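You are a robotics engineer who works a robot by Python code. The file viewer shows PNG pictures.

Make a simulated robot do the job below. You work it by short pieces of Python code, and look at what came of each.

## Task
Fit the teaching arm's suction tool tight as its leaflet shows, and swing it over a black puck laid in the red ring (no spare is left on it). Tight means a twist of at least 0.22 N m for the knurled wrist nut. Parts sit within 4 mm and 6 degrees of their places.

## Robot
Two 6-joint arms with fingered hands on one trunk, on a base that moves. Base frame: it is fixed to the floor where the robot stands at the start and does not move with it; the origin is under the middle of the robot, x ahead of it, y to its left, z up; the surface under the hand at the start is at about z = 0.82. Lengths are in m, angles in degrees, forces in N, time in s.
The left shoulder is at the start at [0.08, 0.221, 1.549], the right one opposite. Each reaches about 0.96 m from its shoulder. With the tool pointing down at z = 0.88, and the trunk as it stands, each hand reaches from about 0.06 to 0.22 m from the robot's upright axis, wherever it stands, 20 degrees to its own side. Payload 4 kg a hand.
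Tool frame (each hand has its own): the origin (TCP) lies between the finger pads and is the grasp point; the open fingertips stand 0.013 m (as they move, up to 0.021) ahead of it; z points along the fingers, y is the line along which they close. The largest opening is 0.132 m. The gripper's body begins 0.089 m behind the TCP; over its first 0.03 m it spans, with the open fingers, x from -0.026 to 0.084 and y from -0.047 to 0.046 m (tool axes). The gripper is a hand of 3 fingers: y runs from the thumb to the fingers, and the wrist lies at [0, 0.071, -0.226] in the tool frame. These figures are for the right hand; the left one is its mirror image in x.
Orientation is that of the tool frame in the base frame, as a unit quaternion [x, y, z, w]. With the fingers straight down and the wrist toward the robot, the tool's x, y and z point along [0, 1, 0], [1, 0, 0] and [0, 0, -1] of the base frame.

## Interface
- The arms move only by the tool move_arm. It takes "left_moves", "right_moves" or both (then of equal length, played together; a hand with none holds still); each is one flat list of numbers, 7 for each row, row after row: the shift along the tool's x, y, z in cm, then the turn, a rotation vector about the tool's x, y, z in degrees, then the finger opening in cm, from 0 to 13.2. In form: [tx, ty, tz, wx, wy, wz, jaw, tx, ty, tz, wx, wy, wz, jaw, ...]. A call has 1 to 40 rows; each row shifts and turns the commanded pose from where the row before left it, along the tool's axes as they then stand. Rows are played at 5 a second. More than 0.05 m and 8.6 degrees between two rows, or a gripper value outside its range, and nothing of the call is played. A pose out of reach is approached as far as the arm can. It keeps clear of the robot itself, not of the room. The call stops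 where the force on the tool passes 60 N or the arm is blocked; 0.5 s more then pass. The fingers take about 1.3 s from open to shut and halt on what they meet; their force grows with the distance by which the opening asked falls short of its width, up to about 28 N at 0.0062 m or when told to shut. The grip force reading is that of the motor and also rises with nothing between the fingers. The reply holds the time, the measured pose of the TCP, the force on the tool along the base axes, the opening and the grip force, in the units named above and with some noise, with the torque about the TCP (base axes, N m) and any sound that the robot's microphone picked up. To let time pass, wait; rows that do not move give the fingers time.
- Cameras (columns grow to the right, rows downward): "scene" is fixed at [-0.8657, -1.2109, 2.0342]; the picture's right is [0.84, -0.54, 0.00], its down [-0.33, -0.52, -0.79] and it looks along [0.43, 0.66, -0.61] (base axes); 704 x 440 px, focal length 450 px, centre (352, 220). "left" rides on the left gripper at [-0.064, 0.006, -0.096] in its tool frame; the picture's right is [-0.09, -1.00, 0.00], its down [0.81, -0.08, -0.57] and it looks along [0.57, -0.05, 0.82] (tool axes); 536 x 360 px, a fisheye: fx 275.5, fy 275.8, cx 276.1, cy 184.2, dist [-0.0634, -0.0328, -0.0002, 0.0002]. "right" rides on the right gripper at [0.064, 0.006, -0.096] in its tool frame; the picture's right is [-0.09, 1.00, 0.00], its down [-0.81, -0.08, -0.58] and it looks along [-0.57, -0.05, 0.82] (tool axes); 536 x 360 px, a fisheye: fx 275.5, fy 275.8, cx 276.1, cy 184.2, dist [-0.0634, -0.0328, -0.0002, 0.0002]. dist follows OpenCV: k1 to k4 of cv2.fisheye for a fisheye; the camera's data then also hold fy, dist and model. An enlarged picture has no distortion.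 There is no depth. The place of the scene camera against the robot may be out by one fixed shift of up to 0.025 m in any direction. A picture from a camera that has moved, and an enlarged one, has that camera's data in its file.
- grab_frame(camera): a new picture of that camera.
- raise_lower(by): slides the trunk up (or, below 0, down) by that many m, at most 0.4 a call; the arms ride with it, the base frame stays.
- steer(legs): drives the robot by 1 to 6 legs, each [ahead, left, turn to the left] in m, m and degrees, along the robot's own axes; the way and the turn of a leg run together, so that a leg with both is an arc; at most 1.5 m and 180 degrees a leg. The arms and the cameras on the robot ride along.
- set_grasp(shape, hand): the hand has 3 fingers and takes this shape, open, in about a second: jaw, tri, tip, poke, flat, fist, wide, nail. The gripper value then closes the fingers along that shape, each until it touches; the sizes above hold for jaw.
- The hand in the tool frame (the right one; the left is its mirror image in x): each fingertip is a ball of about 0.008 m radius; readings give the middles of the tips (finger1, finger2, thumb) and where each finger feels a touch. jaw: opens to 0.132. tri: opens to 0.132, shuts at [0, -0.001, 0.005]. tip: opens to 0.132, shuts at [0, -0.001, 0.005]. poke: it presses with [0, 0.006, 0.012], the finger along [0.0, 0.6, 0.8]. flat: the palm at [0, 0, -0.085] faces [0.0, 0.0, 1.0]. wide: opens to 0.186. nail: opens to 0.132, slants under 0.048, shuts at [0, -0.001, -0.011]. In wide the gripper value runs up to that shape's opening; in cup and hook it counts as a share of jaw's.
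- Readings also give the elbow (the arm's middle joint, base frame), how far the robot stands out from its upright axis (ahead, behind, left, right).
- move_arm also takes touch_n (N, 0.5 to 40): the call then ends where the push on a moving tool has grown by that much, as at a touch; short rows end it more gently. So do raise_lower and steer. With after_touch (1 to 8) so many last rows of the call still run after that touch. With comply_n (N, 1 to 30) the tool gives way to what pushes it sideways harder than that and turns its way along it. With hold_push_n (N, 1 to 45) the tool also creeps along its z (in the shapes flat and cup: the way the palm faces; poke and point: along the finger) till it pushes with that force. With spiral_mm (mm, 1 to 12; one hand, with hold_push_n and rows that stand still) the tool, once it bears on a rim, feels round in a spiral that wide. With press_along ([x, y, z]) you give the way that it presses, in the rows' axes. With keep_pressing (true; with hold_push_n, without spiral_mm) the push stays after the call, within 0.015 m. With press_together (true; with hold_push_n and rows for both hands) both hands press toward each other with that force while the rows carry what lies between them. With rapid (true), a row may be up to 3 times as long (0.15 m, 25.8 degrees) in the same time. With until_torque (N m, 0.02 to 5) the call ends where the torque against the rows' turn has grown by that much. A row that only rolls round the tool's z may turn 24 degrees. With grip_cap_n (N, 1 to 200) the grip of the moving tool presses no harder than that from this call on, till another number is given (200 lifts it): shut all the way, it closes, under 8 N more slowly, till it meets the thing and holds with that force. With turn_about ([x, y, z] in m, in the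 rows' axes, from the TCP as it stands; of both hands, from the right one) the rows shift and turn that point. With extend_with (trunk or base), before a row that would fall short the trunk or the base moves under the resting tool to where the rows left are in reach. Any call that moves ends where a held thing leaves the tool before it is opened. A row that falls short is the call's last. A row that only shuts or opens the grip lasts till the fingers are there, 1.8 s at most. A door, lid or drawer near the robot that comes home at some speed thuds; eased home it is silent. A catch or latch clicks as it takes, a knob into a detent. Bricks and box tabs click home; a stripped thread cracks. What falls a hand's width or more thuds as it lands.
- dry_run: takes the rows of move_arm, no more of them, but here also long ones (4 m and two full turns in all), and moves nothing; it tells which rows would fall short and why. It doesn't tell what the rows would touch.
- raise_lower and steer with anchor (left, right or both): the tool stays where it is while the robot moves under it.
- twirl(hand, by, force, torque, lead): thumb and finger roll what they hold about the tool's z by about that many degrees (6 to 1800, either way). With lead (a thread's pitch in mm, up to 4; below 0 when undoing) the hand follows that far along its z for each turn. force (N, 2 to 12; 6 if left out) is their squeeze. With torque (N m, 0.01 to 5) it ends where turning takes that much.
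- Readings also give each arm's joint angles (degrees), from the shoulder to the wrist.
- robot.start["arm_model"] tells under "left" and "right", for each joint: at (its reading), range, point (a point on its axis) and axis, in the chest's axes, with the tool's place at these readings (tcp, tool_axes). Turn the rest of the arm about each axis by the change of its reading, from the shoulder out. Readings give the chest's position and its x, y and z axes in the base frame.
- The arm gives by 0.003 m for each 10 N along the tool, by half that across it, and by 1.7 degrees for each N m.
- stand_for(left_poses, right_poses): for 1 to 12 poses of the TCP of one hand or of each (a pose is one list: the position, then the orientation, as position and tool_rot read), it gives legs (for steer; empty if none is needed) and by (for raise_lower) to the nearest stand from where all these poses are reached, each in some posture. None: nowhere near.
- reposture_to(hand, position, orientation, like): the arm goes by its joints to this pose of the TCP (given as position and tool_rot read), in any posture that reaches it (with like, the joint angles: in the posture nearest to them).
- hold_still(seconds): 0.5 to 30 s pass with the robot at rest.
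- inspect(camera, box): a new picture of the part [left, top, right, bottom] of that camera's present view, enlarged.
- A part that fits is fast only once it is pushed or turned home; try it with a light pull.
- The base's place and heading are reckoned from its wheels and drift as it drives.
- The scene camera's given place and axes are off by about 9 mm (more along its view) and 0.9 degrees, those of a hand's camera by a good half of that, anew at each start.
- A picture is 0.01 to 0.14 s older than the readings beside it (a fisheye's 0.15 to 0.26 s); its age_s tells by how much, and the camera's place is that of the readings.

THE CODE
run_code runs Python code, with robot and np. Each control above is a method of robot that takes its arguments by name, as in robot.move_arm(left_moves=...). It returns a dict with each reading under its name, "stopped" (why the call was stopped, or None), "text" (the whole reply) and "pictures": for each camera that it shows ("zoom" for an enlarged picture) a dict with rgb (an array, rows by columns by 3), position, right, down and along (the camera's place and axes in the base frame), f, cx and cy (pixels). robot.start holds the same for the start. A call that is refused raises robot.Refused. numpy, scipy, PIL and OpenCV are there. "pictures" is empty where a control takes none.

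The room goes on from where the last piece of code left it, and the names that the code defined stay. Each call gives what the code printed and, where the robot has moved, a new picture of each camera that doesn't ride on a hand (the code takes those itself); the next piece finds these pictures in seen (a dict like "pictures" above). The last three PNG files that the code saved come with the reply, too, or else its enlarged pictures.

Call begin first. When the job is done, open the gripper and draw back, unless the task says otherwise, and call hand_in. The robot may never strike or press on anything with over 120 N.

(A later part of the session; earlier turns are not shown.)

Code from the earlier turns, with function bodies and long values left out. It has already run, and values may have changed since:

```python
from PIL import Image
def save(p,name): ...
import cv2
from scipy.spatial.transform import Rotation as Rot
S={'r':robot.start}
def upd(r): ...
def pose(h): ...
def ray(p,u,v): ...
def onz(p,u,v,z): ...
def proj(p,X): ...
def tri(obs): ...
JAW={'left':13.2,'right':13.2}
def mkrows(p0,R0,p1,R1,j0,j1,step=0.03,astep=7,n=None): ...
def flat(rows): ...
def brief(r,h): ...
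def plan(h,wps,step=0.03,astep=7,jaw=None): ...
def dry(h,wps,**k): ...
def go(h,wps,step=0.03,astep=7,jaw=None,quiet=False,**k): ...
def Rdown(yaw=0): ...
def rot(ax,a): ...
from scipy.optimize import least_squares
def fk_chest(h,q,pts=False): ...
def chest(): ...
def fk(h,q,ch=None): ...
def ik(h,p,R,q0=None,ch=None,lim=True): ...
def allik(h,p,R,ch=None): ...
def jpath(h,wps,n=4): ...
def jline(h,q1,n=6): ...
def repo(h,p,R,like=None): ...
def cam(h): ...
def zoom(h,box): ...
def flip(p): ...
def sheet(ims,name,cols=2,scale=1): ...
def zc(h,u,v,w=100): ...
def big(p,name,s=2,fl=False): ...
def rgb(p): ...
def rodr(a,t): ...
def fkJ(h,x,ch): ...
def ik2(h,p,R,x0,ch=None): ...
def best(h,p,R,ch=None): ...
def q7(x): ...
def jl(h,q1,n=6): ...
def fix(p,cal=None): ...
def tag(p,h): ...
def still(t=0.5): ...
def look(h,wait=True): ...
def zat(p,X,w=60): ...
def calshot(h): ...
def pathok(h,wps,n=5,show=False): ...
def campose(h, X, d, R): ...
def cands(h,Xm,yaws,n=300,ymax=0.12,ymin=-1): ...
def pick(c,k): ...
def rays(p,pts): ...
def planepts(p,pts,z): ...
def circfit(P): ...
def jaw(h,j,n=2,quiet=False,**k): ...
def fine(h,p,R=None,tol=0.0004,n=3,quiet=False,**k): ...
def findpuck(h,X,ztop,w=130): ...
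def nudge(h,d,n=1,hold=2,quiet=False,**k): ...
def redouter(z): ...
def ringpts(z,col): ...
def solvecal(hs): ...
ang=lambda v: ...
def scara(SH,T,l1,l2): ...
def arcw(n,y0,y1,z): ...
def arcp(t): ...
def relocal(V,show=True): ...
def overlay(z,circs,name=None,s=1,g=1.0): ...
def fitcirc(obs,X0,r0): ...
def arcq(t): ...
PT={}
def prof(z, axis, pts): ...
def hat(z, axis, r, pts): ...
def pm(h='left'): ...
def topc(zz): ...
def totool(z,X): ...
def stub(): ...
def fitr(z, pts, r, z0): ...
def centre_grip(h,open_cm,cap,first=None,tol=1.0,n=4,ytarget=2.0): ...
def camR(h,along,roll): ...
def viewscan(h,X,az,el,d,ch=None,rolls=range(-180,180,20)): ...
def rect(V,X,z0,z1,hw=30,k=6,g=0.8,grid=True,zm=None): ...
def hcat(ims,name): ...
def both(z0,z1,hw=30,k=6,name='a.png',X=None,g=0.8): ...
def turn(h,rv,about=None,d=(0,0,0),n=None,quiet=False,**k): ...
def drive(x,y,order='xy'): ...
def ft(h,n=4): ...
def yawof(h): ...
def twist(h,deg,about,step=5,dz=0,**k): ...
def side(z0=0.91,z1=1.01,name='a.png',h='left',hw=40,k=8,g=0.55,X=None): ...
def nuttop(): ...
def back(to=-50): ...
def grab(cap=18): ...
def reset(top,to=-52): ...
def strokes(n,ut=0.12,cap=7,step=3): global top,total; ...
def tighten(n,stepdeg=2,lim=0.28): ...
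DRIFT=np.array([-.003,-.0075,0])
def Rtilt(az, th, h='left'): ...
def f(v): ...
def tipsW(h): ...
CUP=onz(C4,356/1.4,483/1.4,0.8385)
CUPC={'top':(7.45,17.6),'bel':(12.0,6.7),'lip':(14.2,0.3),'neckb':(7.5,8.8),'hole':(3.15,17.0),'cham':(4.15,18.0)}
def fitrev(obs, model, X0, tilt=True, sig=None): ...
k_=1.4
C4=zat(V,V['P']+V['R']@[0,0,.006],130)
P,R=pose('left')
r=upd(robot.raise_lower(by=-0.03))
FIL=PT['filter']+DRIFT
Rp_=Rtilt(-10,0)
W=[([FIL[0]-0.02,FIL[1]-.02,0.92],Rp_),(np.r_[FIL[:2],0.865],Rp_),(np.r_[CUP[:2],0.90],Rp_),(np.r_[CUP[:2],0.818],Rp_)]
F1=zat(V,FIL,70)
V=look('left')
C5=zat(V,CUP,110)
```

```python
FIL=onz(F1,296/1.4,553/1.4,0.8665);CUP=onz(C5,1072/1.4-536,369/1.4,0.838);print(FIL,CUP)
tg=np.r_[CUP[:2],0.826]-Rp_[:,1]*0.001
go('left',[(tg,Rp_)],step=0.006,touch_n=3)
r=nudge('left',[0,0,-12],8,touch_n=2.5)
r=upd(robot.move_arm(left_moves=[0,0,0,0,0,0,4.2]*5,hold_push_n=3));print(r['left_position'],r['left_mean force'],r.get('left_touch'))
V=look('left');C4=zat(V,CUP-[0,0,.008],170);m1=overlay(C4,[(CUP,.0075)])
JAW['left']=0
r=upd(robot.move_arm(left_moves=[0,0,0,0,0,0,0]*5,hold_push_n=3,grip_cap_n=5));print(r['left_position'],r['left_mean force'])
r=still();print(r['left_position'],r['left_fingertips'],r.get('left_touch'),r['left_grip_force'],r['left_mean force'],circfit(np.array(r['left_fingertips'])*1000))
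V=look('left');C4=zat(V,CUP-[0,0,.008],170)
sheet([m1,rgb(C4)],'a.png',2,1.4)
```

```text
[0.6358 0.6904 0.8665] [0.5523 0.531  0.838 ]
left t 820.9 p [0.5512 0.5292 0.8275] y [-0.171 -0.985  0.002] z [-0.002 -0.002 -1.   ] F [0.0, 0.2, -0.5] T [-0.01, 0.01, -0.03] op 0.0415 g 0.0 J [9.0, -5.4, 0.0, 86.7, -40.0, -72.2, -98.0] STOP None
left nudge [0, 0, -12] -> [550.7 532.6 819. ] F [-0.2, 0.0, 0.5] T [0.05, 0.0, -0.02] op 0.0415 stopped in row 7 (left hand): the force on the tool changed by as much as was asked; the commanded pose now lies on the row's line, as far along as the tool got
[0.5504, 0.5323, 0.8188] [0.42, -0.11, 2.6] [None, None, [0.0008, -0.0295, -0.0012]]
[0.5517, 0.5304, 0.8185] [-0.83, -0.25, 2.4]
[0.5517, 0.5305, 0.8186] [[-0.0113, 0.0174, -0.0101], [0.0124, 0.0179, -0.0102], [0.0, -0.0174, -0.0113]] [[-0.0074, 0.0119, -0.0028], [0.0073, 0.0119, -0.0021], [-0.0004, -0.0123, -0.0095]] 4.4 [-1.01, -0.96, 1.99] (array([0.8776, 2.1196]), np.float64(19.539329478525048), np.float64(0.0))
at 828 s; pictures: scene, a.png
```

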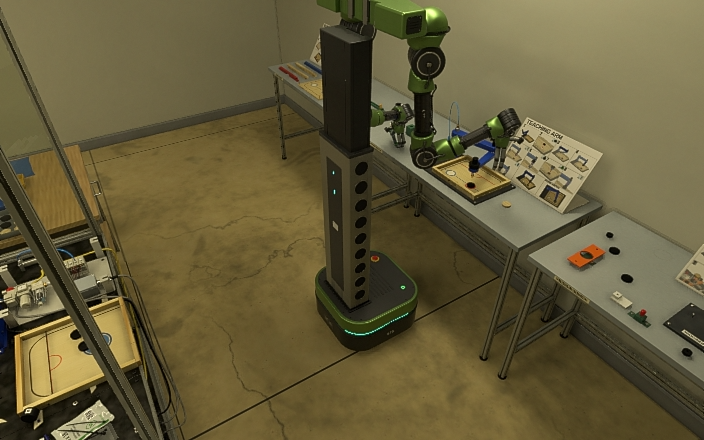

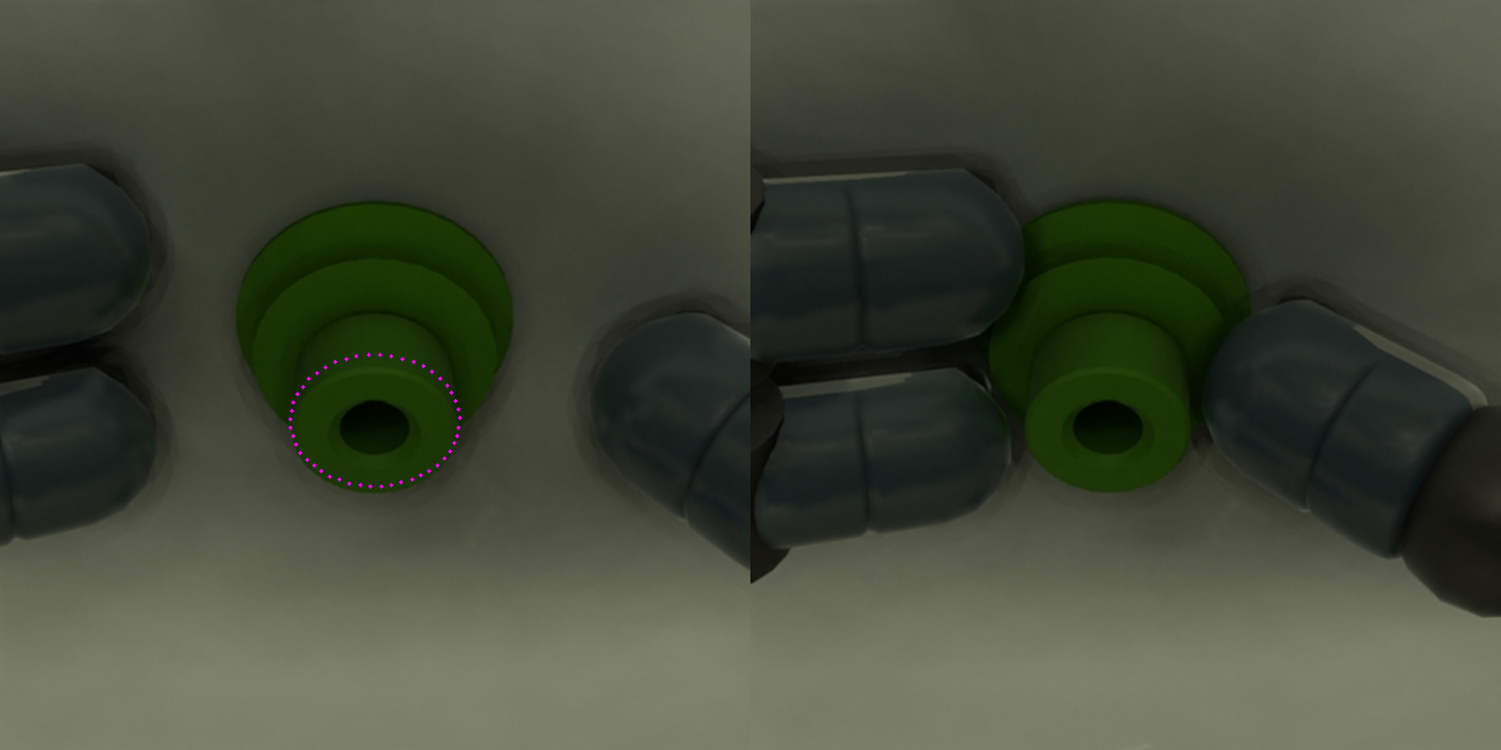

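```python
r=nudge('left',[0,0,6],3,3);print(r['left_fingertips'],r.get('left_touch'),r['left_grip_force'])
V=look('left');C4=zat(V,V['P']+V['R']@[0,0,-.01],150)
overlay(C4,[],'a.png',1.4)
```

```text
left nudge [0, 0, 6] -> [553.8 531.5 823.8] F [-0.38, 0.15, 0.21] T [0.0, 0.0, 0.03] op 0.0158 
[[-0.0115, 0.0168, -0.0113], [0.0117, 0.0154, -0.0112], [0.0008, -0.0166, -0.0127]] [[-0.0071, 0.0104, -0.0034], [0.0072, 0.0107, -0.0034], [-0.001, -0.0108, -0.0082]] 3.2
at 830 s; pictures: scene, a.png
```

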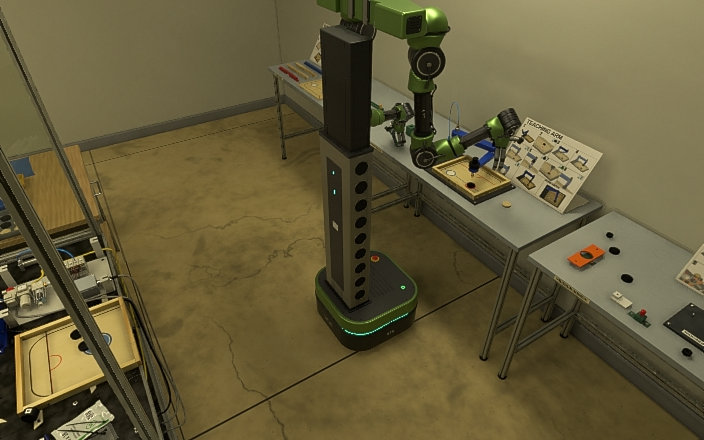

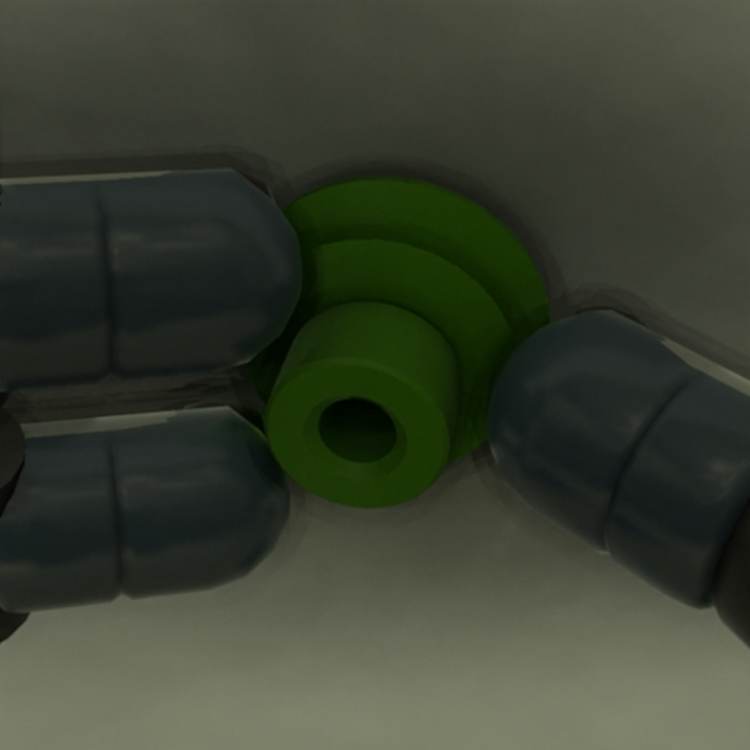

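```python
O,A=fitrev([(C4,'lip',np.array([(290,205),(340,183),(392,178),(470,200),(525,250),(549,315)])/k_),(C4,'bel',np.array([(305,252),(365,238),(440,255),(508,325)])/k_),(C4,'top',np.array([(267,425),(300,373),(352,357),(420,380),(450,440),(420,490),(365,508),(295,478)])/k_),(C4,'neckb',np.array([(310,322),(365,302),(430,322)])/k_)],CUPC,CUP-[0,0,.014])
print(totool(C4,O)*1000,C4['R'].T@A[:,2],C4['P'])
overlay(C4,[(O+A[:,2]*h/1000,r/1000,A) for r,h in CUPC.values()],'a.png',1.4)
save(zoom('scene',[384,122,414,152]),'b.png')
```

```text
fit [556.6  532.58 821.35] axis lean x,y deg [-1.3 -8.7] rms 0.157
[ 2.6746 -1.5686  2.3439] [ 0.0024  0.1552 -0.9879] [0.5537 0.5315 0.8237]
at 830 s; pictures: a.png, b.png
```

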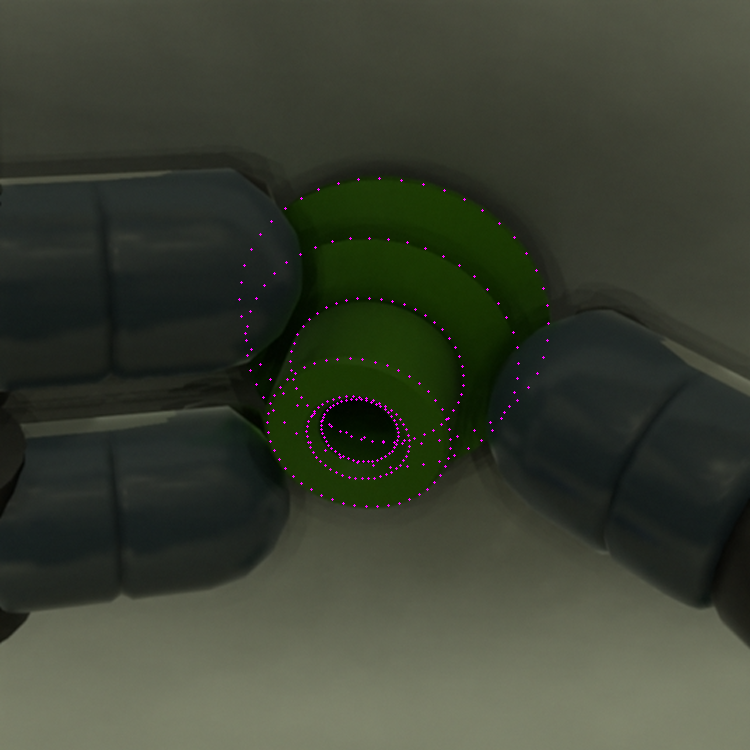

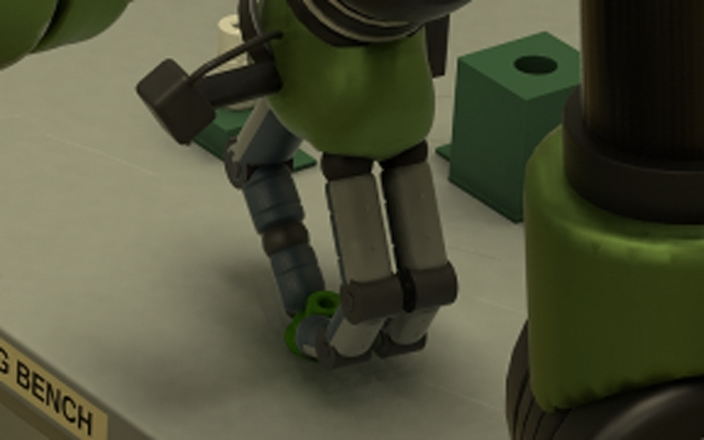

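```python
jaw('left',2.4);jaw('left',4.2)
nudge('left',[0,0,45],6)
upd(robot.set_grasp(shape='jaw',hand='left'));JAW['left']=13.2;jaw('left',0.9)
V=look('left');big(V,'a.png');print(S['r']['left_fingertips'])
save(zoom('scene',[376,100,424,150]),'b.png')
def ontoolx(V,u,v,x):
    o,d=ray(V,u,v);o=totool(V,o);d=V['R'].T@d;return ((o+d*(x/1000-o[0])/d[0])*1000).round(1)
```

```text
left jaw 2.4 op 0.0232 g 0.1 tips [[-0.0116, 0.02, -0.0115], [0.0119, 0.0191, -0.0106], [-0.0001, -0.0226, -0.0111]] F [-0.8, -0.9, -0.7] None
left jaw 4.2 op 0.0419 g 0.0 tips [[-0.0126, 0.0286, -0.0091], [0.0122, 0.0289, -0.0097], [0.0003, -0.0298, -0.0122]] F [-0.5, 0.9, 0.1] None
left nudge [0, 0, 45] -> [552.4 531.9 867.8] F [0.15, 0.02, 0.47] T [0.02, -0.02, 0.03] op 0.0419 
left jaw 0.9 op 0.0085 g 0.1 tips [[-0.0116, 0.013, 0.0045], [0.0115, 0.0119, 0.0059], [-0.0002, -0.0125, 0.0043]] F [0.1, -0.1, 0.6] None
[[-0.0116, 0.013, 0.0045], [0.0115, 0.0119, 0.0059], [-0.0002, -0.0125, 0.0043]]
at 838 s; pictures: scene, a.png, b.png
```

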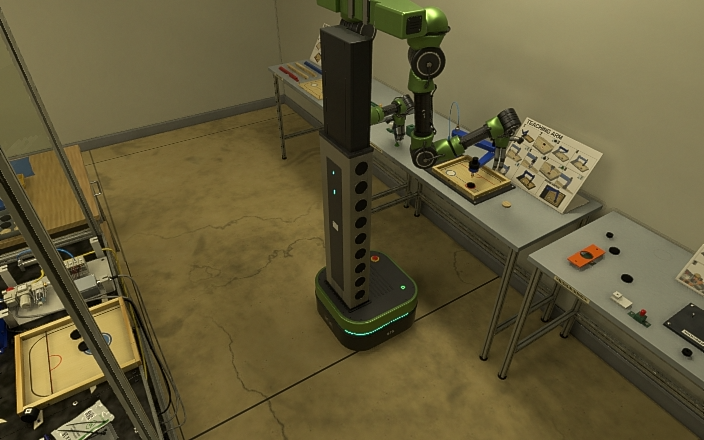

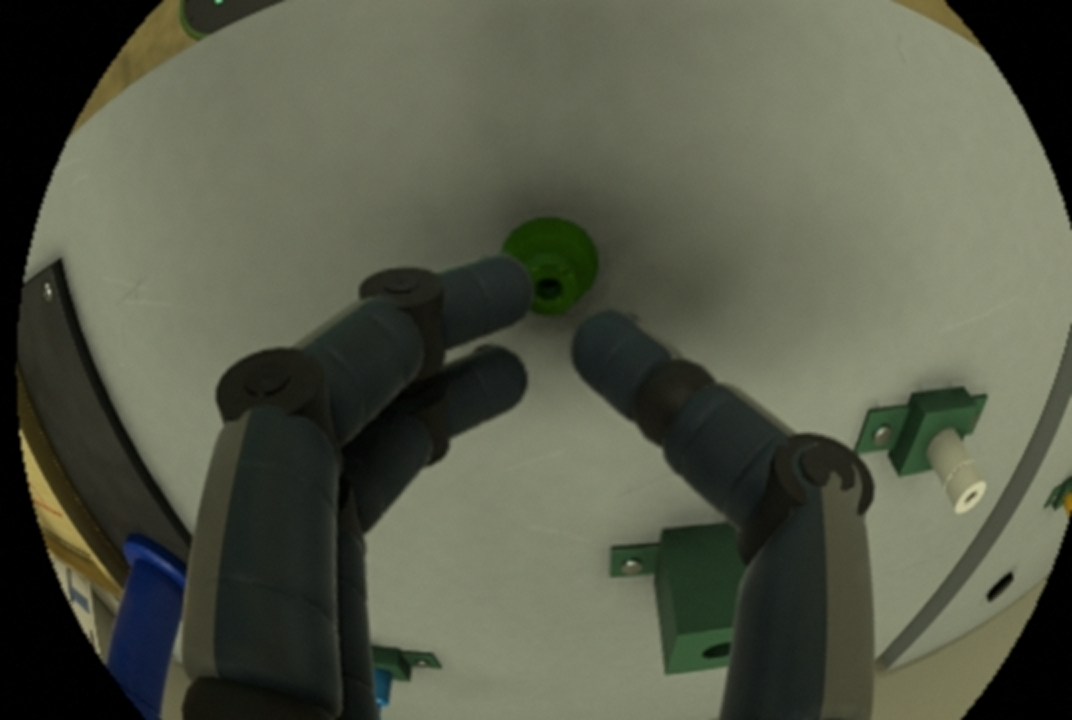

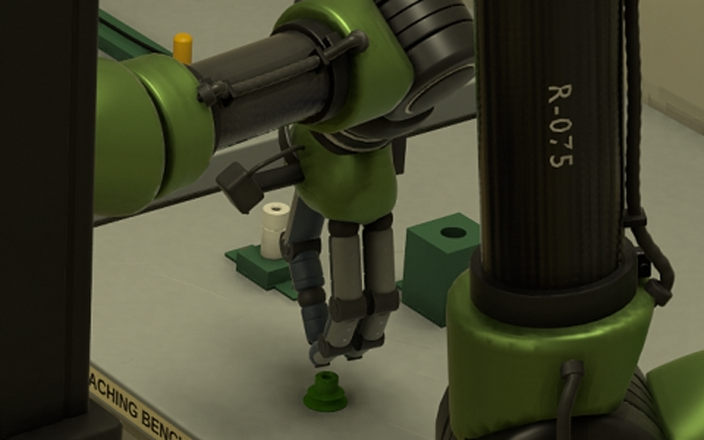

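```python
print('finger distal joint',ontoolx(V,403/2,285/2,-21),'middle',ontoolx(V,268/2,383/2,-22),'base',ontoolx(V,262/2,700/2,-21))
print('thumb distal joint',ontoolx(V,673/2,402/2,0),'middle',ontoolx(V,822/2,466/2,-11),'prox',ontoolx(V,800/2,715/2,0))
```

```text
finger distal joint [-21.   26.8 -16.9] middle [-22.   37.8 -46.6] base [-21.   25.  -85.5]
thumb distal joint [  0.  -22.8 -14.7] middle [-11.  -40.2 -42.5] prox [  0.  -31.7 -79. ]
at 838 s; pictures: none, as the robot has not moved
```

```python
def chain(x,ytip,thumb=False):
    if thumb: pts=[(x,ytip,4,8),(x,ytip-11.5,-15,9.5),(x,-40,-43,11.5),(x,-30,-90,11)]
    else: pts=[(x,ytip,5,8),(x,ytip+14.5,-14,9),(x,38,-45,11),(x,25,-90,10)]
    o=[]
    for a,b in zip(pts[:-1],pts[1:]): o+=[np.array(a)+(np.array(b)-np.array(a))*t for t in np.linspace(0,1,8)]
    return np.array(o)
PALM=np.array([(x,y,z,20) for x in (-8,8) for y in (-25,0,25) for z in (-105,-118)])
def cyl(P,r,z0,z1):
    dr=np.hypot(P[:,0],P[:,1])-r;dz=np.maximum(z0-P[:,2],P[:,2]-z1);return np.where((dr<0)&(dz<0),np.maximum(dr,dz),np.hypot(np.maximum(dr,0),np.maximum(dz,0)))
def obst(P):
    q=P@rot([0,0,1],17);d=np.abs(q-[100,0,931])-[100,16,11.5]
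    return {'barb':cyl(P,6.75,890.5,920),'wrist':np.minimum.reduce([cyl(P,23.5,920,944),cyl(P,26,944,963),cyl(P,13.7,963,990)]),'arm':np.linalg.norm(np.maximum(d,0),axis=1)}
def Rcup(az,th,ph):
    a=np.array([np.cos(np.radians(az)),np.sin(np.radians(az)),0]);return rot(a,-ph)@Rtilt(az,th)
for th in (25,30,35,40,45,50):
  for ph in (0,5,10):
    R=Rcup(0,th,ph);d=R@np.array([-12,26.4,1]);pc=np.array([-6,0,4.5]);res={}
    Q_=np.vstack([chain(-12,13.2),chain(12,10.5),chain(0,-13.2,True),PALM])
    hc=14.3+abs(d[2])/2
    for top in (882,890.5):
        P=(Q_[:,:3]-pc)@R.T+[0,0,top-18+hc]
        for k,v in obst(P).items(): res[k]=min(res.get(k,99),(v-Q_[:,3]).min())
        idle=(obst(P[24:48])['barb']-Q_[24:48,3]).min()
    print(th,ph,'finger-thumb dz',d[2].round(1),{k:round(float(v),1) for k,v in res.items()},'idle',round(idle,1))
```

```text
25 0 finger-thumb dz -6.0 {'barb': -0.6, 'wrist': -4.7, 'arm': 2.5} idle 4.8
25 5 finger-thumb dz -3.7 {'barb': -0.4, 'wrist': -8.0, 'arm': -0.1} idle 4.4
25 10 finger-thumb dz -1.3 {'barb': 0.1, 'wrist': -13.5, 'arm': -2.8} idle 3.8
30 0 finger-thumb dz -6.9 {'barb': -0.7, 'wrist': -5.5, 'arm': 1.6} idle 4.3
30 5 finger-thumb dz -4.5 {'barb': -0.4, 'wrist': -8.2, 'arm': -0.7} idle 3.6
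30 10 finger-thumb dz -2.2 {'barb': -0.1, 'wrist': -10.4, 'arm': -3.1} idle 2.8
35 0 finger-thumb dz -7.7 {'barb': -0.8, 'wrist': -5.9, 'arm': 0.7} idle 3.5
35 5 finger-thumb dz -5.4 {'barb': -0.5, 'wrist': -8.5, 'arm': -1.4} idle 2.8
35 10 finger-thumb dz -3.0 {'barb': -0.3, 'wrist': -10.9, 'arm': -3.8} idle 1.8
40 0 finger-thumb dz -8.5 {'barb': -0.9, 'wrist': -5.9, 'arm': 0.2} idle 2.7
40 5 finger-thumb dz -6.1 {'barb': -0.6, 'wrist': -8.6, 'arm': -2.0} idle 1.9
40 10 finger-thumb dz -3.8 {'barb': -0.4, 'wrist': -11.3, 'arm': -4.0} idle 0.8
45 0 finger-thumb dz -9.2 {'barb': -1.0, 'wrist': -5.8, 'arm': -0.4} idle 1.9
45 5 finger-thumb dz -6.9 {'barb': -0.7, 'wrist': -8.3, 'arm': -2.0} idle 1.0
45 10 finger-thumb dz -4.5 {'barb': -0.4, 'wrist': -11.1, 'arm': -3.5} idle -0.2
50 0 finger-thumb dz -9.8 {'barb': -1.1, 'wrist': -5.9, 'arm': -0.4} idle 1.1
50 5 finger-thumb dz -7.5 {'barb': -0.7, 'wrist': -7.8, 'arm': -1.8} idle 0.0
50 10 finger-thumb dz -5.1 {'barb': -1.2, 'wrist': -10.5, 'arm': -2.9} idle -1.2
at 838 s; pictures: none, as the robot has not moved
```

```python
jaw('left',3.2)
V=look('left');C5=zat(V,CUP-[0,0,.008],90)
def greenfit(z,X0,tilt=False):
    # silhouette of the green cup against non-finger background
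    m=rgb(z).astype(float);g=(m[...,1]>1.35*m[...,0])&(m[...,1]>2.2*m[...,2])&(m[...,1]>18)
    g=cv2.morphologyEx(g.astype(np.uint8),cv2.MORPH_CLOSE,np.ones((5,5),np.uint8));g=cv2.morphologyEx(g,cv2.MORPH_OPEN,np.ones((5,5),np.uint8))
    c=max(cv2.findContours(g,cv2.RETR_EXTERNAL,cv2.CHAIN_APPROX_NONE)[0],key=cv2.contourArea)[:,0]+.5;c=c[::4]
    prof_=[(14.2,0),(14.2,.7),(8.5,3.8),(12,6.7),(7.5,8.8),(7.5,17.6),(7.1,18)];t=np.linspace(0,2*np.pi,90,endpoint=False)
    def f(v):
        A=Rot.from_rotvec(np.radians([v[3],v[4],0])).as_matrix();U=[proj(z,(v[:3]+A[:,2]*h_+r_*(np.outer(np.cos(t),A[:,0])+np.outer(np.sin(t),A[:,1])))/1000).astype(np.float32) for r_,h_ in prof_]
        H=[cv2.convexHull(np.vstack([a,b])) for a,b in zip(U[:-1],U[1:])];sc=np.linalg.norm(v[:3]/1000-z['position'])/z['f']*1000
        return np.r_[[max(cv2.pointPolygonTest(h_,(float(p[0]),float(p[1])),True) for h_ in H)*sc for p in c],v[3:]*(0.01 if tilt else 10)]
    v=np.r_[np.array(X0)*1000,0,0];uv=proj(z,np.array(X0)+[0,0,.007]);sc=np.linalg.norm(np.array(X0)-z['position'])/z['f']*1000
    v[:3]+=(z['right']*(c.mean(0)[0]-uv[0])+z['down']*(c.mean(0)[1]-uv[1]))*sc
    for fs in (1.0,0.15):
        s=least_squares(lambda w:f(v+w-100),np.full(5,100.),loss='cauchy',f_scale=fs,diff_step=3e-4);v=v+s.x-100
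    A=Rot.from_rotvec(np.radians([v[3],v[4],0])).as_matrix();O=v[:3]/1000
    print('cup base',v[:3].round(1),'lean',np.degrees(A[:2,2]).round(1),'med',np.median(np.abs(s.fun)).round(2),'tool',(totool(z,O)*1000).round(1))
    return O,A
def cupov(z,O,A,name='a.png',s=1.4,g=0.8): return overlay(z,[(O+A[:,2]*h/1000,r/1000,A) for r,h in CUPC.values()],name,s,g)
O,A=greenfit(C5,CUP-[0,0,.018])
CUP=onz(C5,*proj(C5,O+[0,0,.018]),0.8382);print(CUP)
tg=np.r_[CUP[:2],0.8422]-Rp_@[-0.006,-0.0005,0]
go('left',[(tg,Rp_)],step=0.005,touch_n=3)
V=look('left');C5=zat(V,CUP-[0,0,.008],110);O,A=greenfit(C5,CUP-[0,0,.018]);_=cupov(C5,O,A)
```

```text
left jaw 3.2 op 0.0316 g 0.0 tips [[-0.0127, 0.0234, 0.0049], [0.0118, 0.0241, 0.0057], [0.0007, -0.0255, 0.0039]] F [-0.2, 0.9, 0.6] None
cup base [555.  530.4 819.4] lean [-0.  0.] med 0.03 tool [ 2.7  1.1 48.5]
[0.5546 0.5305 0.8382]
left t 841.6 p [0.5602 0.5295 0.8432] y [-0.171 -0.985  0.006] z [ 0.001 -0.006 -1.   ] F [0.1, -0.2, 0.9] T [0.02, 0.0, 0.02] op 0.0319 g 0.1 J [8.7, -4.9, 0.0, 89.3, -39.2, -74.5, -99.6] STOP None
cup base [554.1 529.8 820.5] lean [-0.  0.] med 0.02 tool [-6.3  0.5 22.7]
at 842 s; pictures: scene, a.png
```

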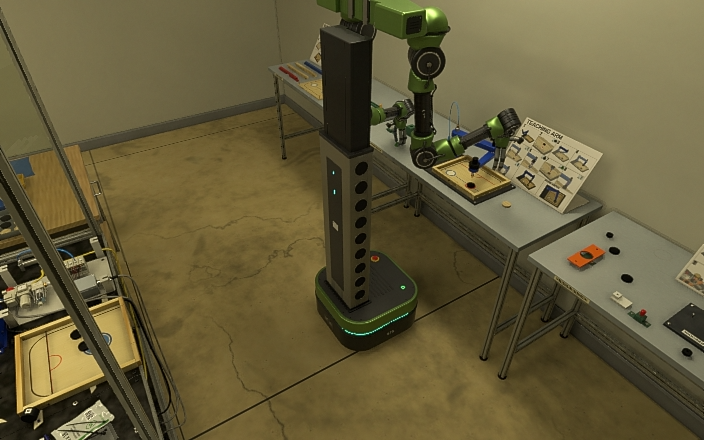

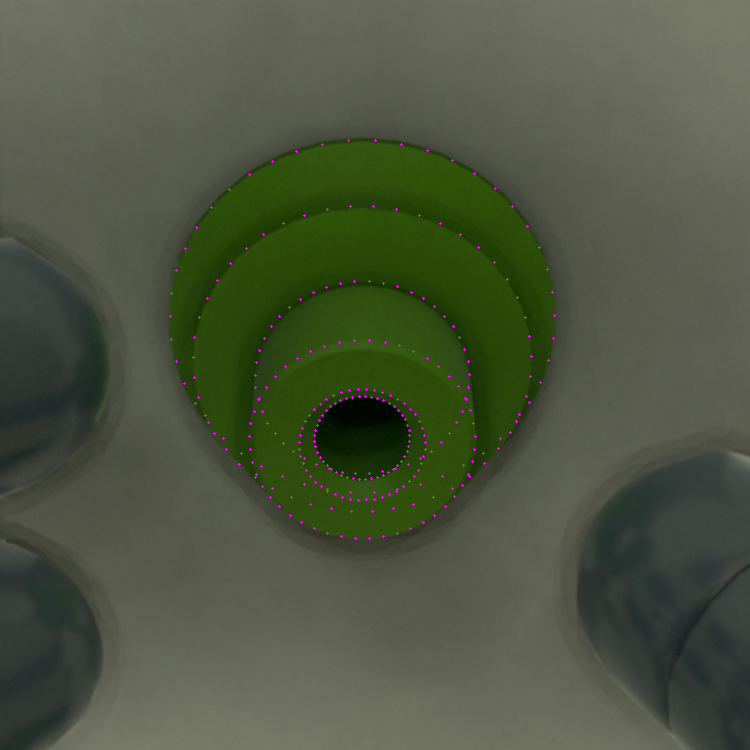

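```python
def cuptool(w=110,tilt=False,X=None):
    V=look('left');X0=V['P']+V['R']@np.array(X)/1000;z=zat(V,X0+[0,0,.008],w);O,A=greenfit(z,X0,tilt);return totool(z,O)*1000,z,O,A
def servo_cup(want,tol=0.6,n=4):
    for i in range(n):
        c,z,O,A=cuptool(X=want)
        if np.abs(c-want).max()<tol: break
        if i<n-1: nudge('left',pose('left')[1]@(c-want)*0.9,quiet=True)
    return c,z,O,A
c,z,O,A=servo_cup(np.array([-6,-0.4,21.3]))
r=jaw('left',0,3,grip_cap_n=8);r=still();print(r['left_fingertips'],r.get('left_touch'),r['left_grip_force'],r['left_mean force'])
c,z,O,A=cuptool(tilt=True,X=c);m1=cupov(z,O,A,None,1)
r=nudge('left',[0,0,6],3,3);print(r['left_fingertips'],r.get('left_touch'),r['left_grip_force'])
c,z,O,A=cuptool(tilt=True,X=c);sheet([m1,cupov(z,O,A,None,1)],'a.png',2,1.4)
```

```text
cup base [554.  529.9 820.7] lean [-0.  0.] med 0.03 tool [-6.2  0.5 22.4]
cup base [555.4 530.8 820.9] lean [-0.  0.] med 0.03 tool [-5.  -3.6 22.1]
cup base [553.8 530.8 818.9] lean [-0.  0.] med 0.02 tool [-6.3 -0.2 22.2]
cup base [553.8 530.8 818.9] lean [-0.  0.] med 0.02 tool [-6.4  0.3 21.8]
left jaw 0 op 0.0052 g 8.3 tips [[-0.0126, 0.0134, 0.0059], [0.0119, 0.0026, 0.0026], [-0.0001, -0.0123, 0.004]] F [-0.1, 0.3, 1.1] None
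[[-0.0126, 0.0134, 0.0059], [0.0119, 0.0026, 0.0026], [-0.0001, -0.0123, 0.004]] [[-0.0102, 0.008, 0.0086], None, [-0.005, -0.0093, 0.0085]] 8.2 [-0.21, 0.33, 0.97]
cup base [553.9 532.1 818.6] lean [ 0.3 -4.2] med 0.07 tool [-7.3 -1.6 23.2]
left nudge [0, 0, 6] -> [560.2 528.8 845.8] F [-0.28, 0.19, -0.11] T [0.01, 0.01, 0.0] op 0.0051 
[[-0.0126, 0.0134, 0.0059], [0.0119, 0.0026, 0.0026], [-0.0003, -0.0122, 0.0033]] [[-0.0099, 0.0076, 0.0093], None, [-0.0049, -0.0082, 0.0077]] 7.7
cup base [554.5 531.2 823.6] lean [-0.8 -3.6] med 0.08 tool [-6.1 -1.4 22.2]
at 851 s; pictures: scene, a.png
```

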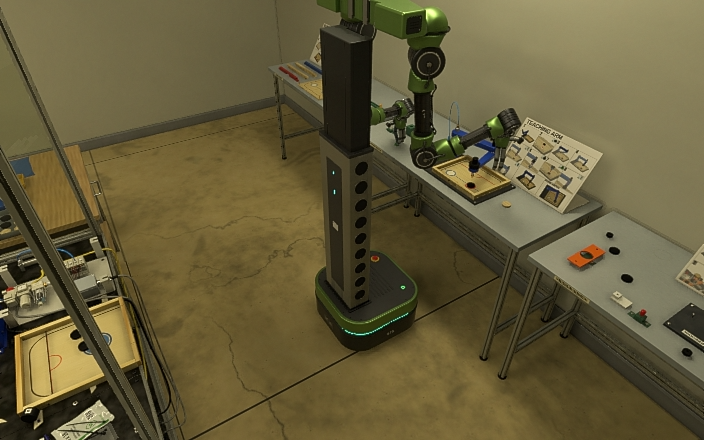

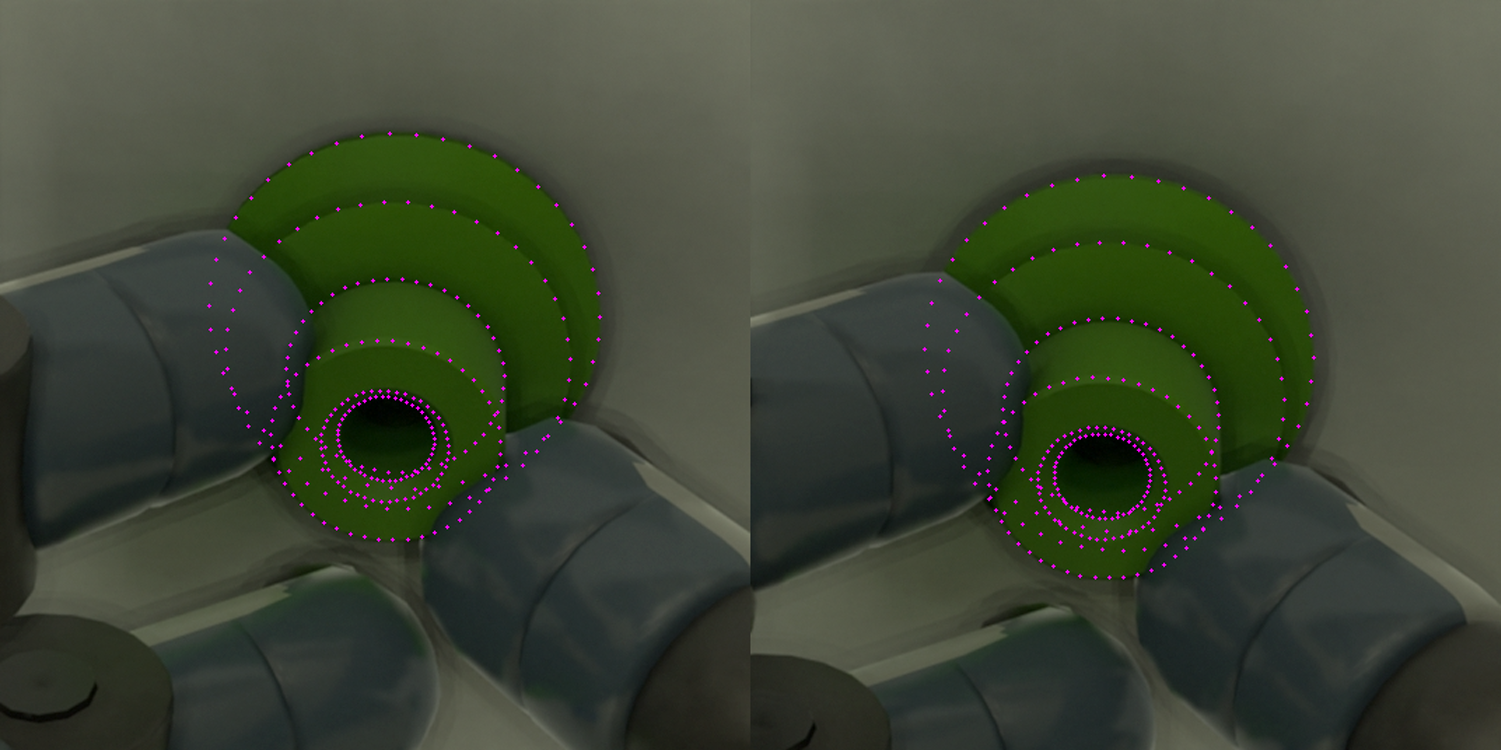

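```python
r=nudge('left',[0,0,8],4,3);c,z,O,A=cuptool(tilt=True,X=c)
if c[2]<24.5:
    P,R=pose('left')
    tg=np.r_[FIL[:2],0.8665+0.018]-R@c/1000
    W=[(np.r_[P[:2],0.86],None),([0.57,0.6,0.87],None),([0.59,0.66,0.905],None),(tg+[-0.018,0,0],None)]
    go('left',W,step=0.008,touch_n=4)
    c,z,O,A=cuptool(tilt=True,X=c,w=170);cupov(z,O,A);print(S['r'].get('left_touch'))
    overlay(z,[(FIL,.0087)],'b.png',1.4)
```

```text
left nudge [0, 0, 8] -> [560.6 530.6 854.2] F [-0.02, 0.28, -0.21] T [-0.01, 0.01, 0.0] op 0.005 
cup base [555.2 531.9 831.7] lean [-0.5 -3.1] med 0.07 tool [-5.8 -0.4 22.6]
left t 861.6 p [0.6248 0.6862 0.9092] y [-0.171 -0.985  0.004] z [ 0.004 -0.004 -1.   ] F [0.0, -0.5, -0.1] T [-0.01, 0.02, -0.03] op 0.0045 g 7.9 J [28.0, 10.8, 0.0, 81.9, -33.0, -69.6, -121.1] STOP None
cup base [617.7 689.3 883.2] lean [ 2.5 -3.1] med 0.12 tool [-7.5 -2.1 26. ]
[[-0.0097, 0.008, 0.0084], None, [-0.0052, -0.009, 0.0079]]
at 862 s; pictures: scene, a.png, b.png
```

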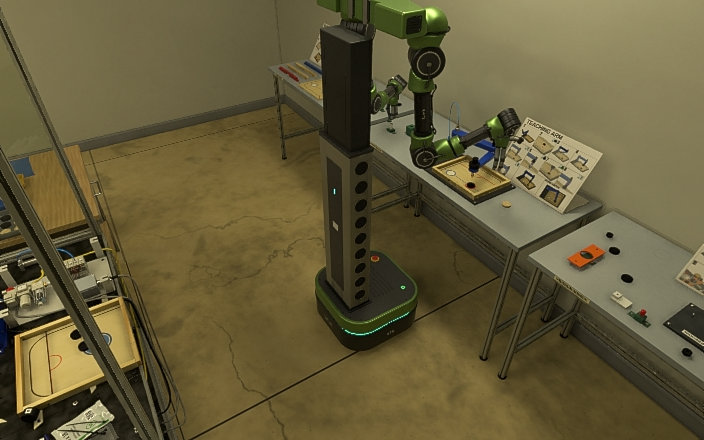

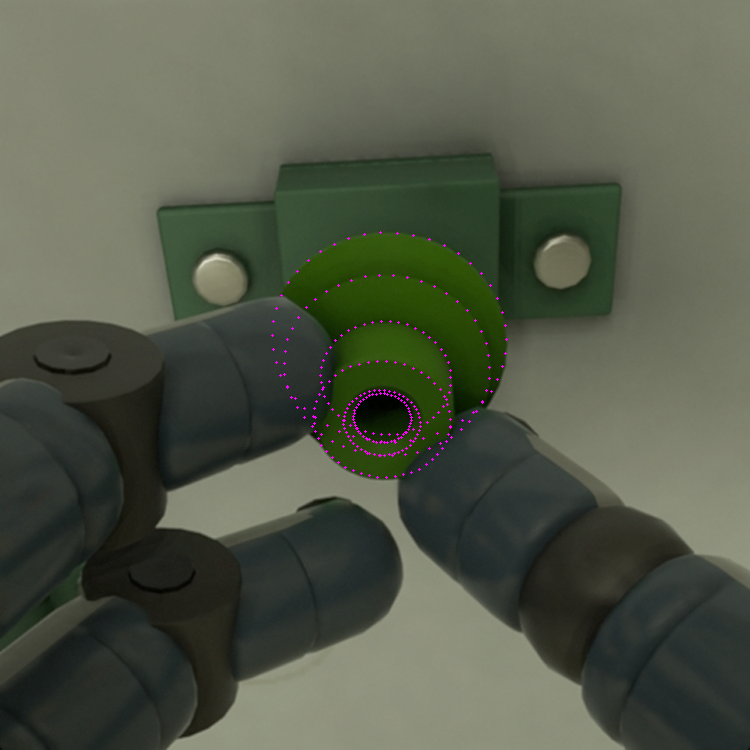

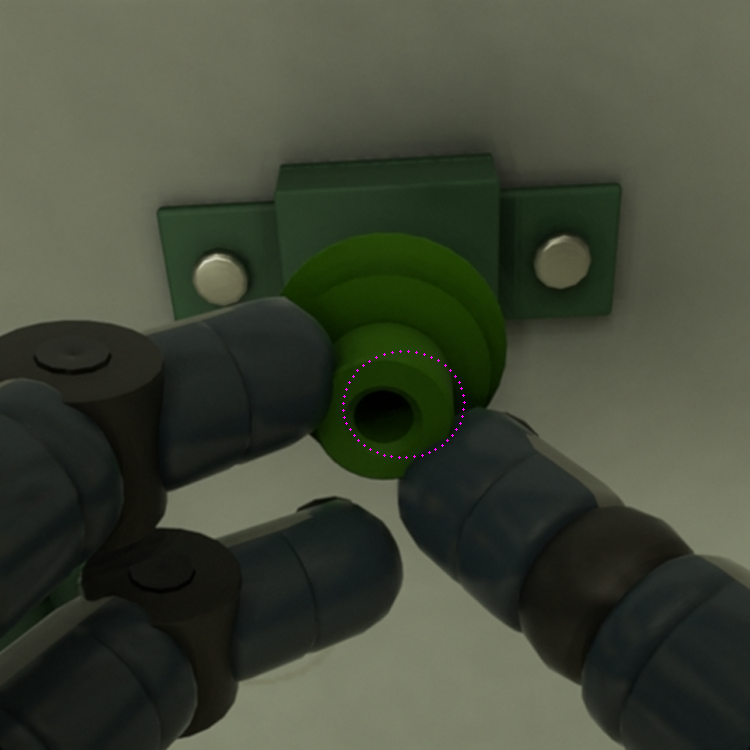

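```python
sc_=planepts(z,np.array([(221,279),(562,262)])/1.4,0.8245);print(sc_.mean(0),np.linalg.norm(sc_[0]-sc_[1]),FIL)
P,R=pose('left');c=np.array([-6.1,-1.3,23.0]);tg=np.r_[FIL[:2],0.8665+0.020]-R@c/1000
nudge('left',(tg-P)*1000,3)
V=look('left');z=zat(V,FIL+[0,0,.015],130);overlay(z,[(FIL,.0087),(FIL-[0,0,.033],.0087)],'a.png',1.4)
O,A=greenfit(z,V['P']+V['R']@c/1000,True)
```

```text
[0.6322 0.6892 0.8245] 0.05937724998357973 [0.6358 0.6904 0.8665]
left nudge [16.9056  2.2052  0.3308] -> [641.  690.1 906.4] F [0.51, 0.17, -0.18] T [0.01, 0.0, 0.02] op 0.0045 
cup base [632.5 694.2 884.9] lean [ 26.1 -10.3] med 0.32 tool [-9.5 -2.5 21.5]
at 864 s; pictures: scene, a.png
```

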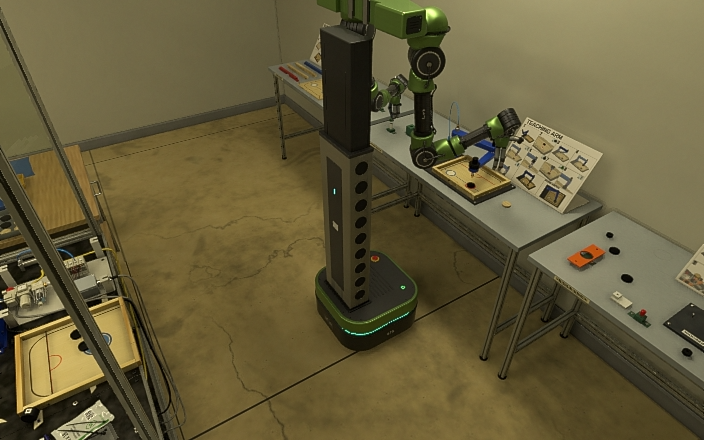

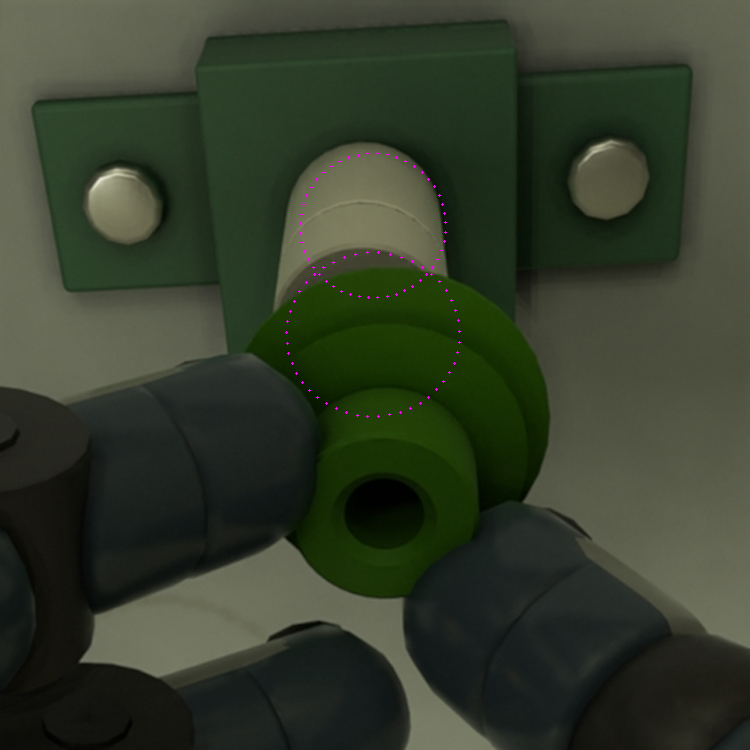

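```python
O,A=fitrev([(z,'lip',np.array([(250,346),(310,290),(392,267),(480,295),(530,348),(549,415),(525,495)])/k_),(z,'bel',np.array([(292,360),(385,323),(470,352),(527,445)])/k_),(z,'top',np.array([(300,545),(340,587),(385,598),(478,510),(385,434),(450,455)])/k_),(z,'neckb',np.array([(330,405),(385,387),(445,412)])/k_),(z,'hole',np.array([(344,513),(425,513),(385,478),(385,549)])/k_)],CUPC,V['P']+V['R']@c/1000)
print(totool(z,O)*1000)
sc_=planepts(z,np.array([(123,205),(609,180)])/1.4,0.8245);print(sc_.mean(0),np.linalg.norm(sc_[0]-sc_[1]))
for zz in (.8665,): print(circfit(planepts(z,np.array([(276,300),(300,272),(330,254),(362,247),(400,252),(440,275)])/1.4,zz)*1000))
FM={'top':(8.7,0),'ring':(8.7,-12),'base':(8.7,-33.5)}
Of,_=fitrev([(F1,'top',np.array([(152,550),(295,427),(440,545),(290,668),(190,632),(400,628)])/k_),(F1,'ring',np.array([(155,410),(283,335),(400,385)])/k_),(F1,'base',np.array([(135,285),(260,195),(370,255)])/k_)],FM,FIL,tilt=False)
Of2,_=fitrev([(z,'top',np.array([(276,300),(300,272),(330,254),(362,247),(400,252),(440,275)])/k_),(z,'ring',np.array([(297,232),(362,201),(432,232)])/k_),(z,'base',np.array([(292,190),(362,142),(435,190)])/k_)],FM,FIL,tilt=False)
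```

```text
fit [636.13 691.87 885.51] axis lean x,y deg [-1.  -1.8] rms 0.143
[-5.5111 -0.8327 20.9562]
[0.6343 0.6895 0.8245] 0.06024941525853624
(array([636.8926, 689.824 ]), np.float64(10.383603640004614), np.float64(0.02766423441878133))
fit [633.2  690.18 870.54] axis lean x,y deg [-0. -0.] rms 0.146
fit [631.61 689.86 876.33] axis lean x,y deg [-0.  0.] rms 0.211
at 864 s; pictures: none, as the robot has not moved
```

```python
FIL=np.array([.635,.6897,.8665])
turn('left',[-1.5,0.5,0],O,[-1.4,-2.2,0])
nudge('left',[0,0,-12],4,touch_n=2)
r=nudge('left',[0,0,-10],10,touch_n=1.6)
print(ft('left',2),S['r']['left_position'])
V=look('left');z=zat(V,FIL+[0,0,.0],150);overlay(z,[(FIL-[0,0,.033],.009)],'a.png',1.4)
save(zoom('scene',[376,108,408,140]),'b.png')
```

```text
left turn -> [640.8 687.5 907.1] F [0.02, -0.3, 0.2] 
left nudge [0, 0, -12] -> [640.3 688.4 893.9] F [0.06, 0.43, -0.25] T [0.0, -0.02, -0.01] op 0.0045 
left nudge [0, 0, -10] -> [638.5 688.  889. ] F [0.4, 0.1, 0.4] T [0.03, 0.01, 0.05] op 0.0045 stopped in row 9 (left hand): the force on the tool changed by as much as was asked; the commanded pose now lies on the row's line, as far along as the tool got
(array([-0.18,  0.02,  0.28]), array([0.015, 0.025, 0.   ])) [0.6384, 0.688, 0.889]
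at 870 s; pictures: scene, a.png, b.png
```

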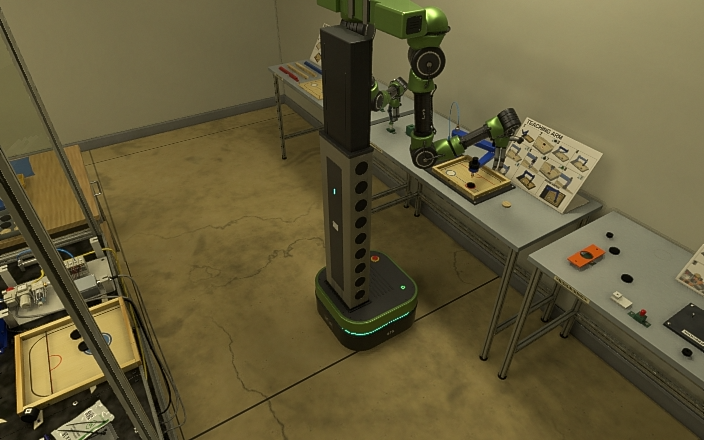

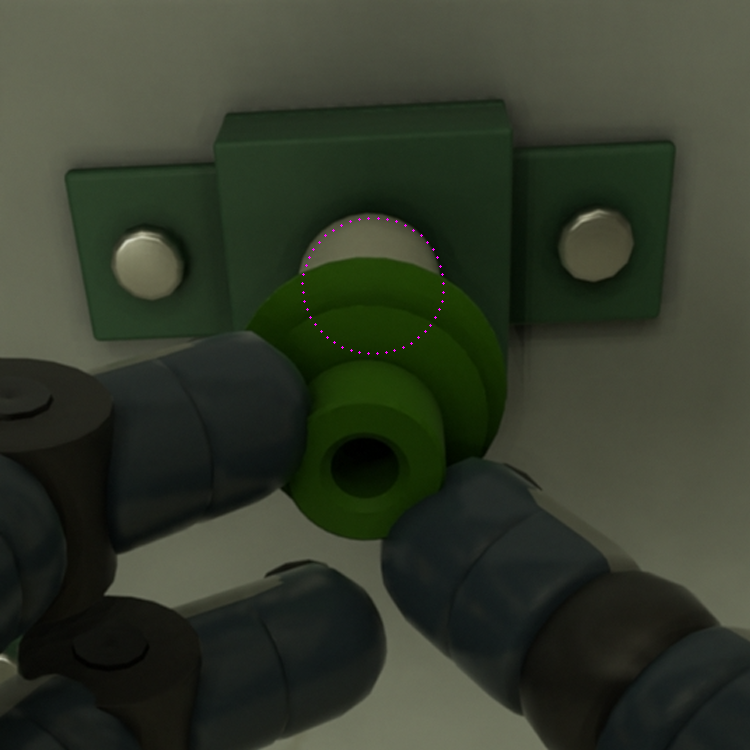

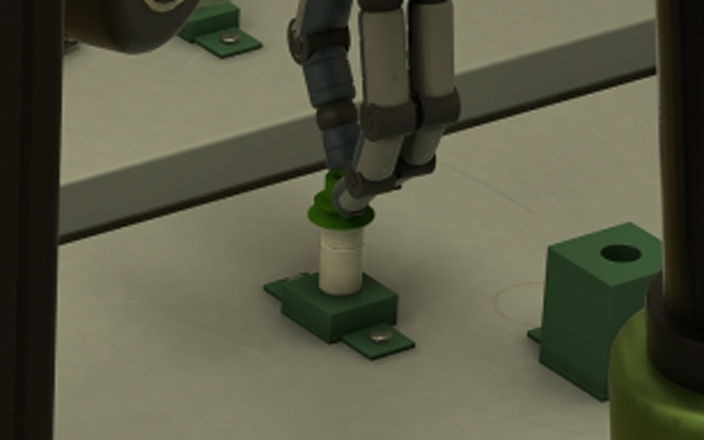

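```python
r=upd(robot.move_arm(left_moves=flat([[0,0,0,0,0,0,j] for j in (0.6,1.0,1.4,1.9,2.5,3.2,4.0,4.8)])));JAW['left']=4.8
nudge('left',[0,0,25],5)
CB=FIL.copy()
Rg=Rtilt(10,47);a_=np.array([np.cos(np.radians(10)),np.sin(np.radians(10)),0])
tg=CB+[0,0,0.0078]-a_*0.0015-Rg@[0,0,.005]
W=[(tg+[0,0,0.035]-a_*0.03,Rg),(tg-a_*0.035,Rg),(tg,Rg)];print(pathok('left',W,show=True))
go('left',W[:2],step=0.01,touch_n=3)
V=look('left');big(V,'b.png',fl=True)
m=rect(V,FIL,0.84,0.895,hw=30,k=12,g=.7);Image.fromarray(m).save('a.png')
```

```text
left nudge [0, 0, 25] -> [640.9 688.4 913.5] F [0.27, 0.23, 0.53] T [0.03, -0.01, 0.02] op 0.0469 
[0.6   0.684 0.913] [ 36. -11.  95. -40. -34. -73.] 52.3 49.6 wrist [0.45 0.59 1.07] elb [0.17 0.4  1.14]
[0.595 0.683 0.878] [ 36. -11.  88. -46. -29. -66.] 55.4 49.6 wrist [0.45 0.58 1.03] elb [0.18 0.4  1.14]
[0.63  0.689 0.878] [ 33.  -6.  83. -48. -31. -63.] 58.3 49.6 wrist [0.48 0.59 1.03] elb [0.2  0.42 1.14]
49.61326780343168
left t 878.3 p [0.5935 0.6817 0.8788] y [ 0.176 -0.984  0.005] z [ 0.721  0.126 -0.681] F [0.3, -0.6, -0.6] T [-0.01, 0.0, 0.0] op 0.0469 g 0.0 J [36.8, -11.2, 0.0, 89.0, -44.3, -28.8, -67.4] STOP None
at 879 s; pictures: scene, b.png, a.png
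```

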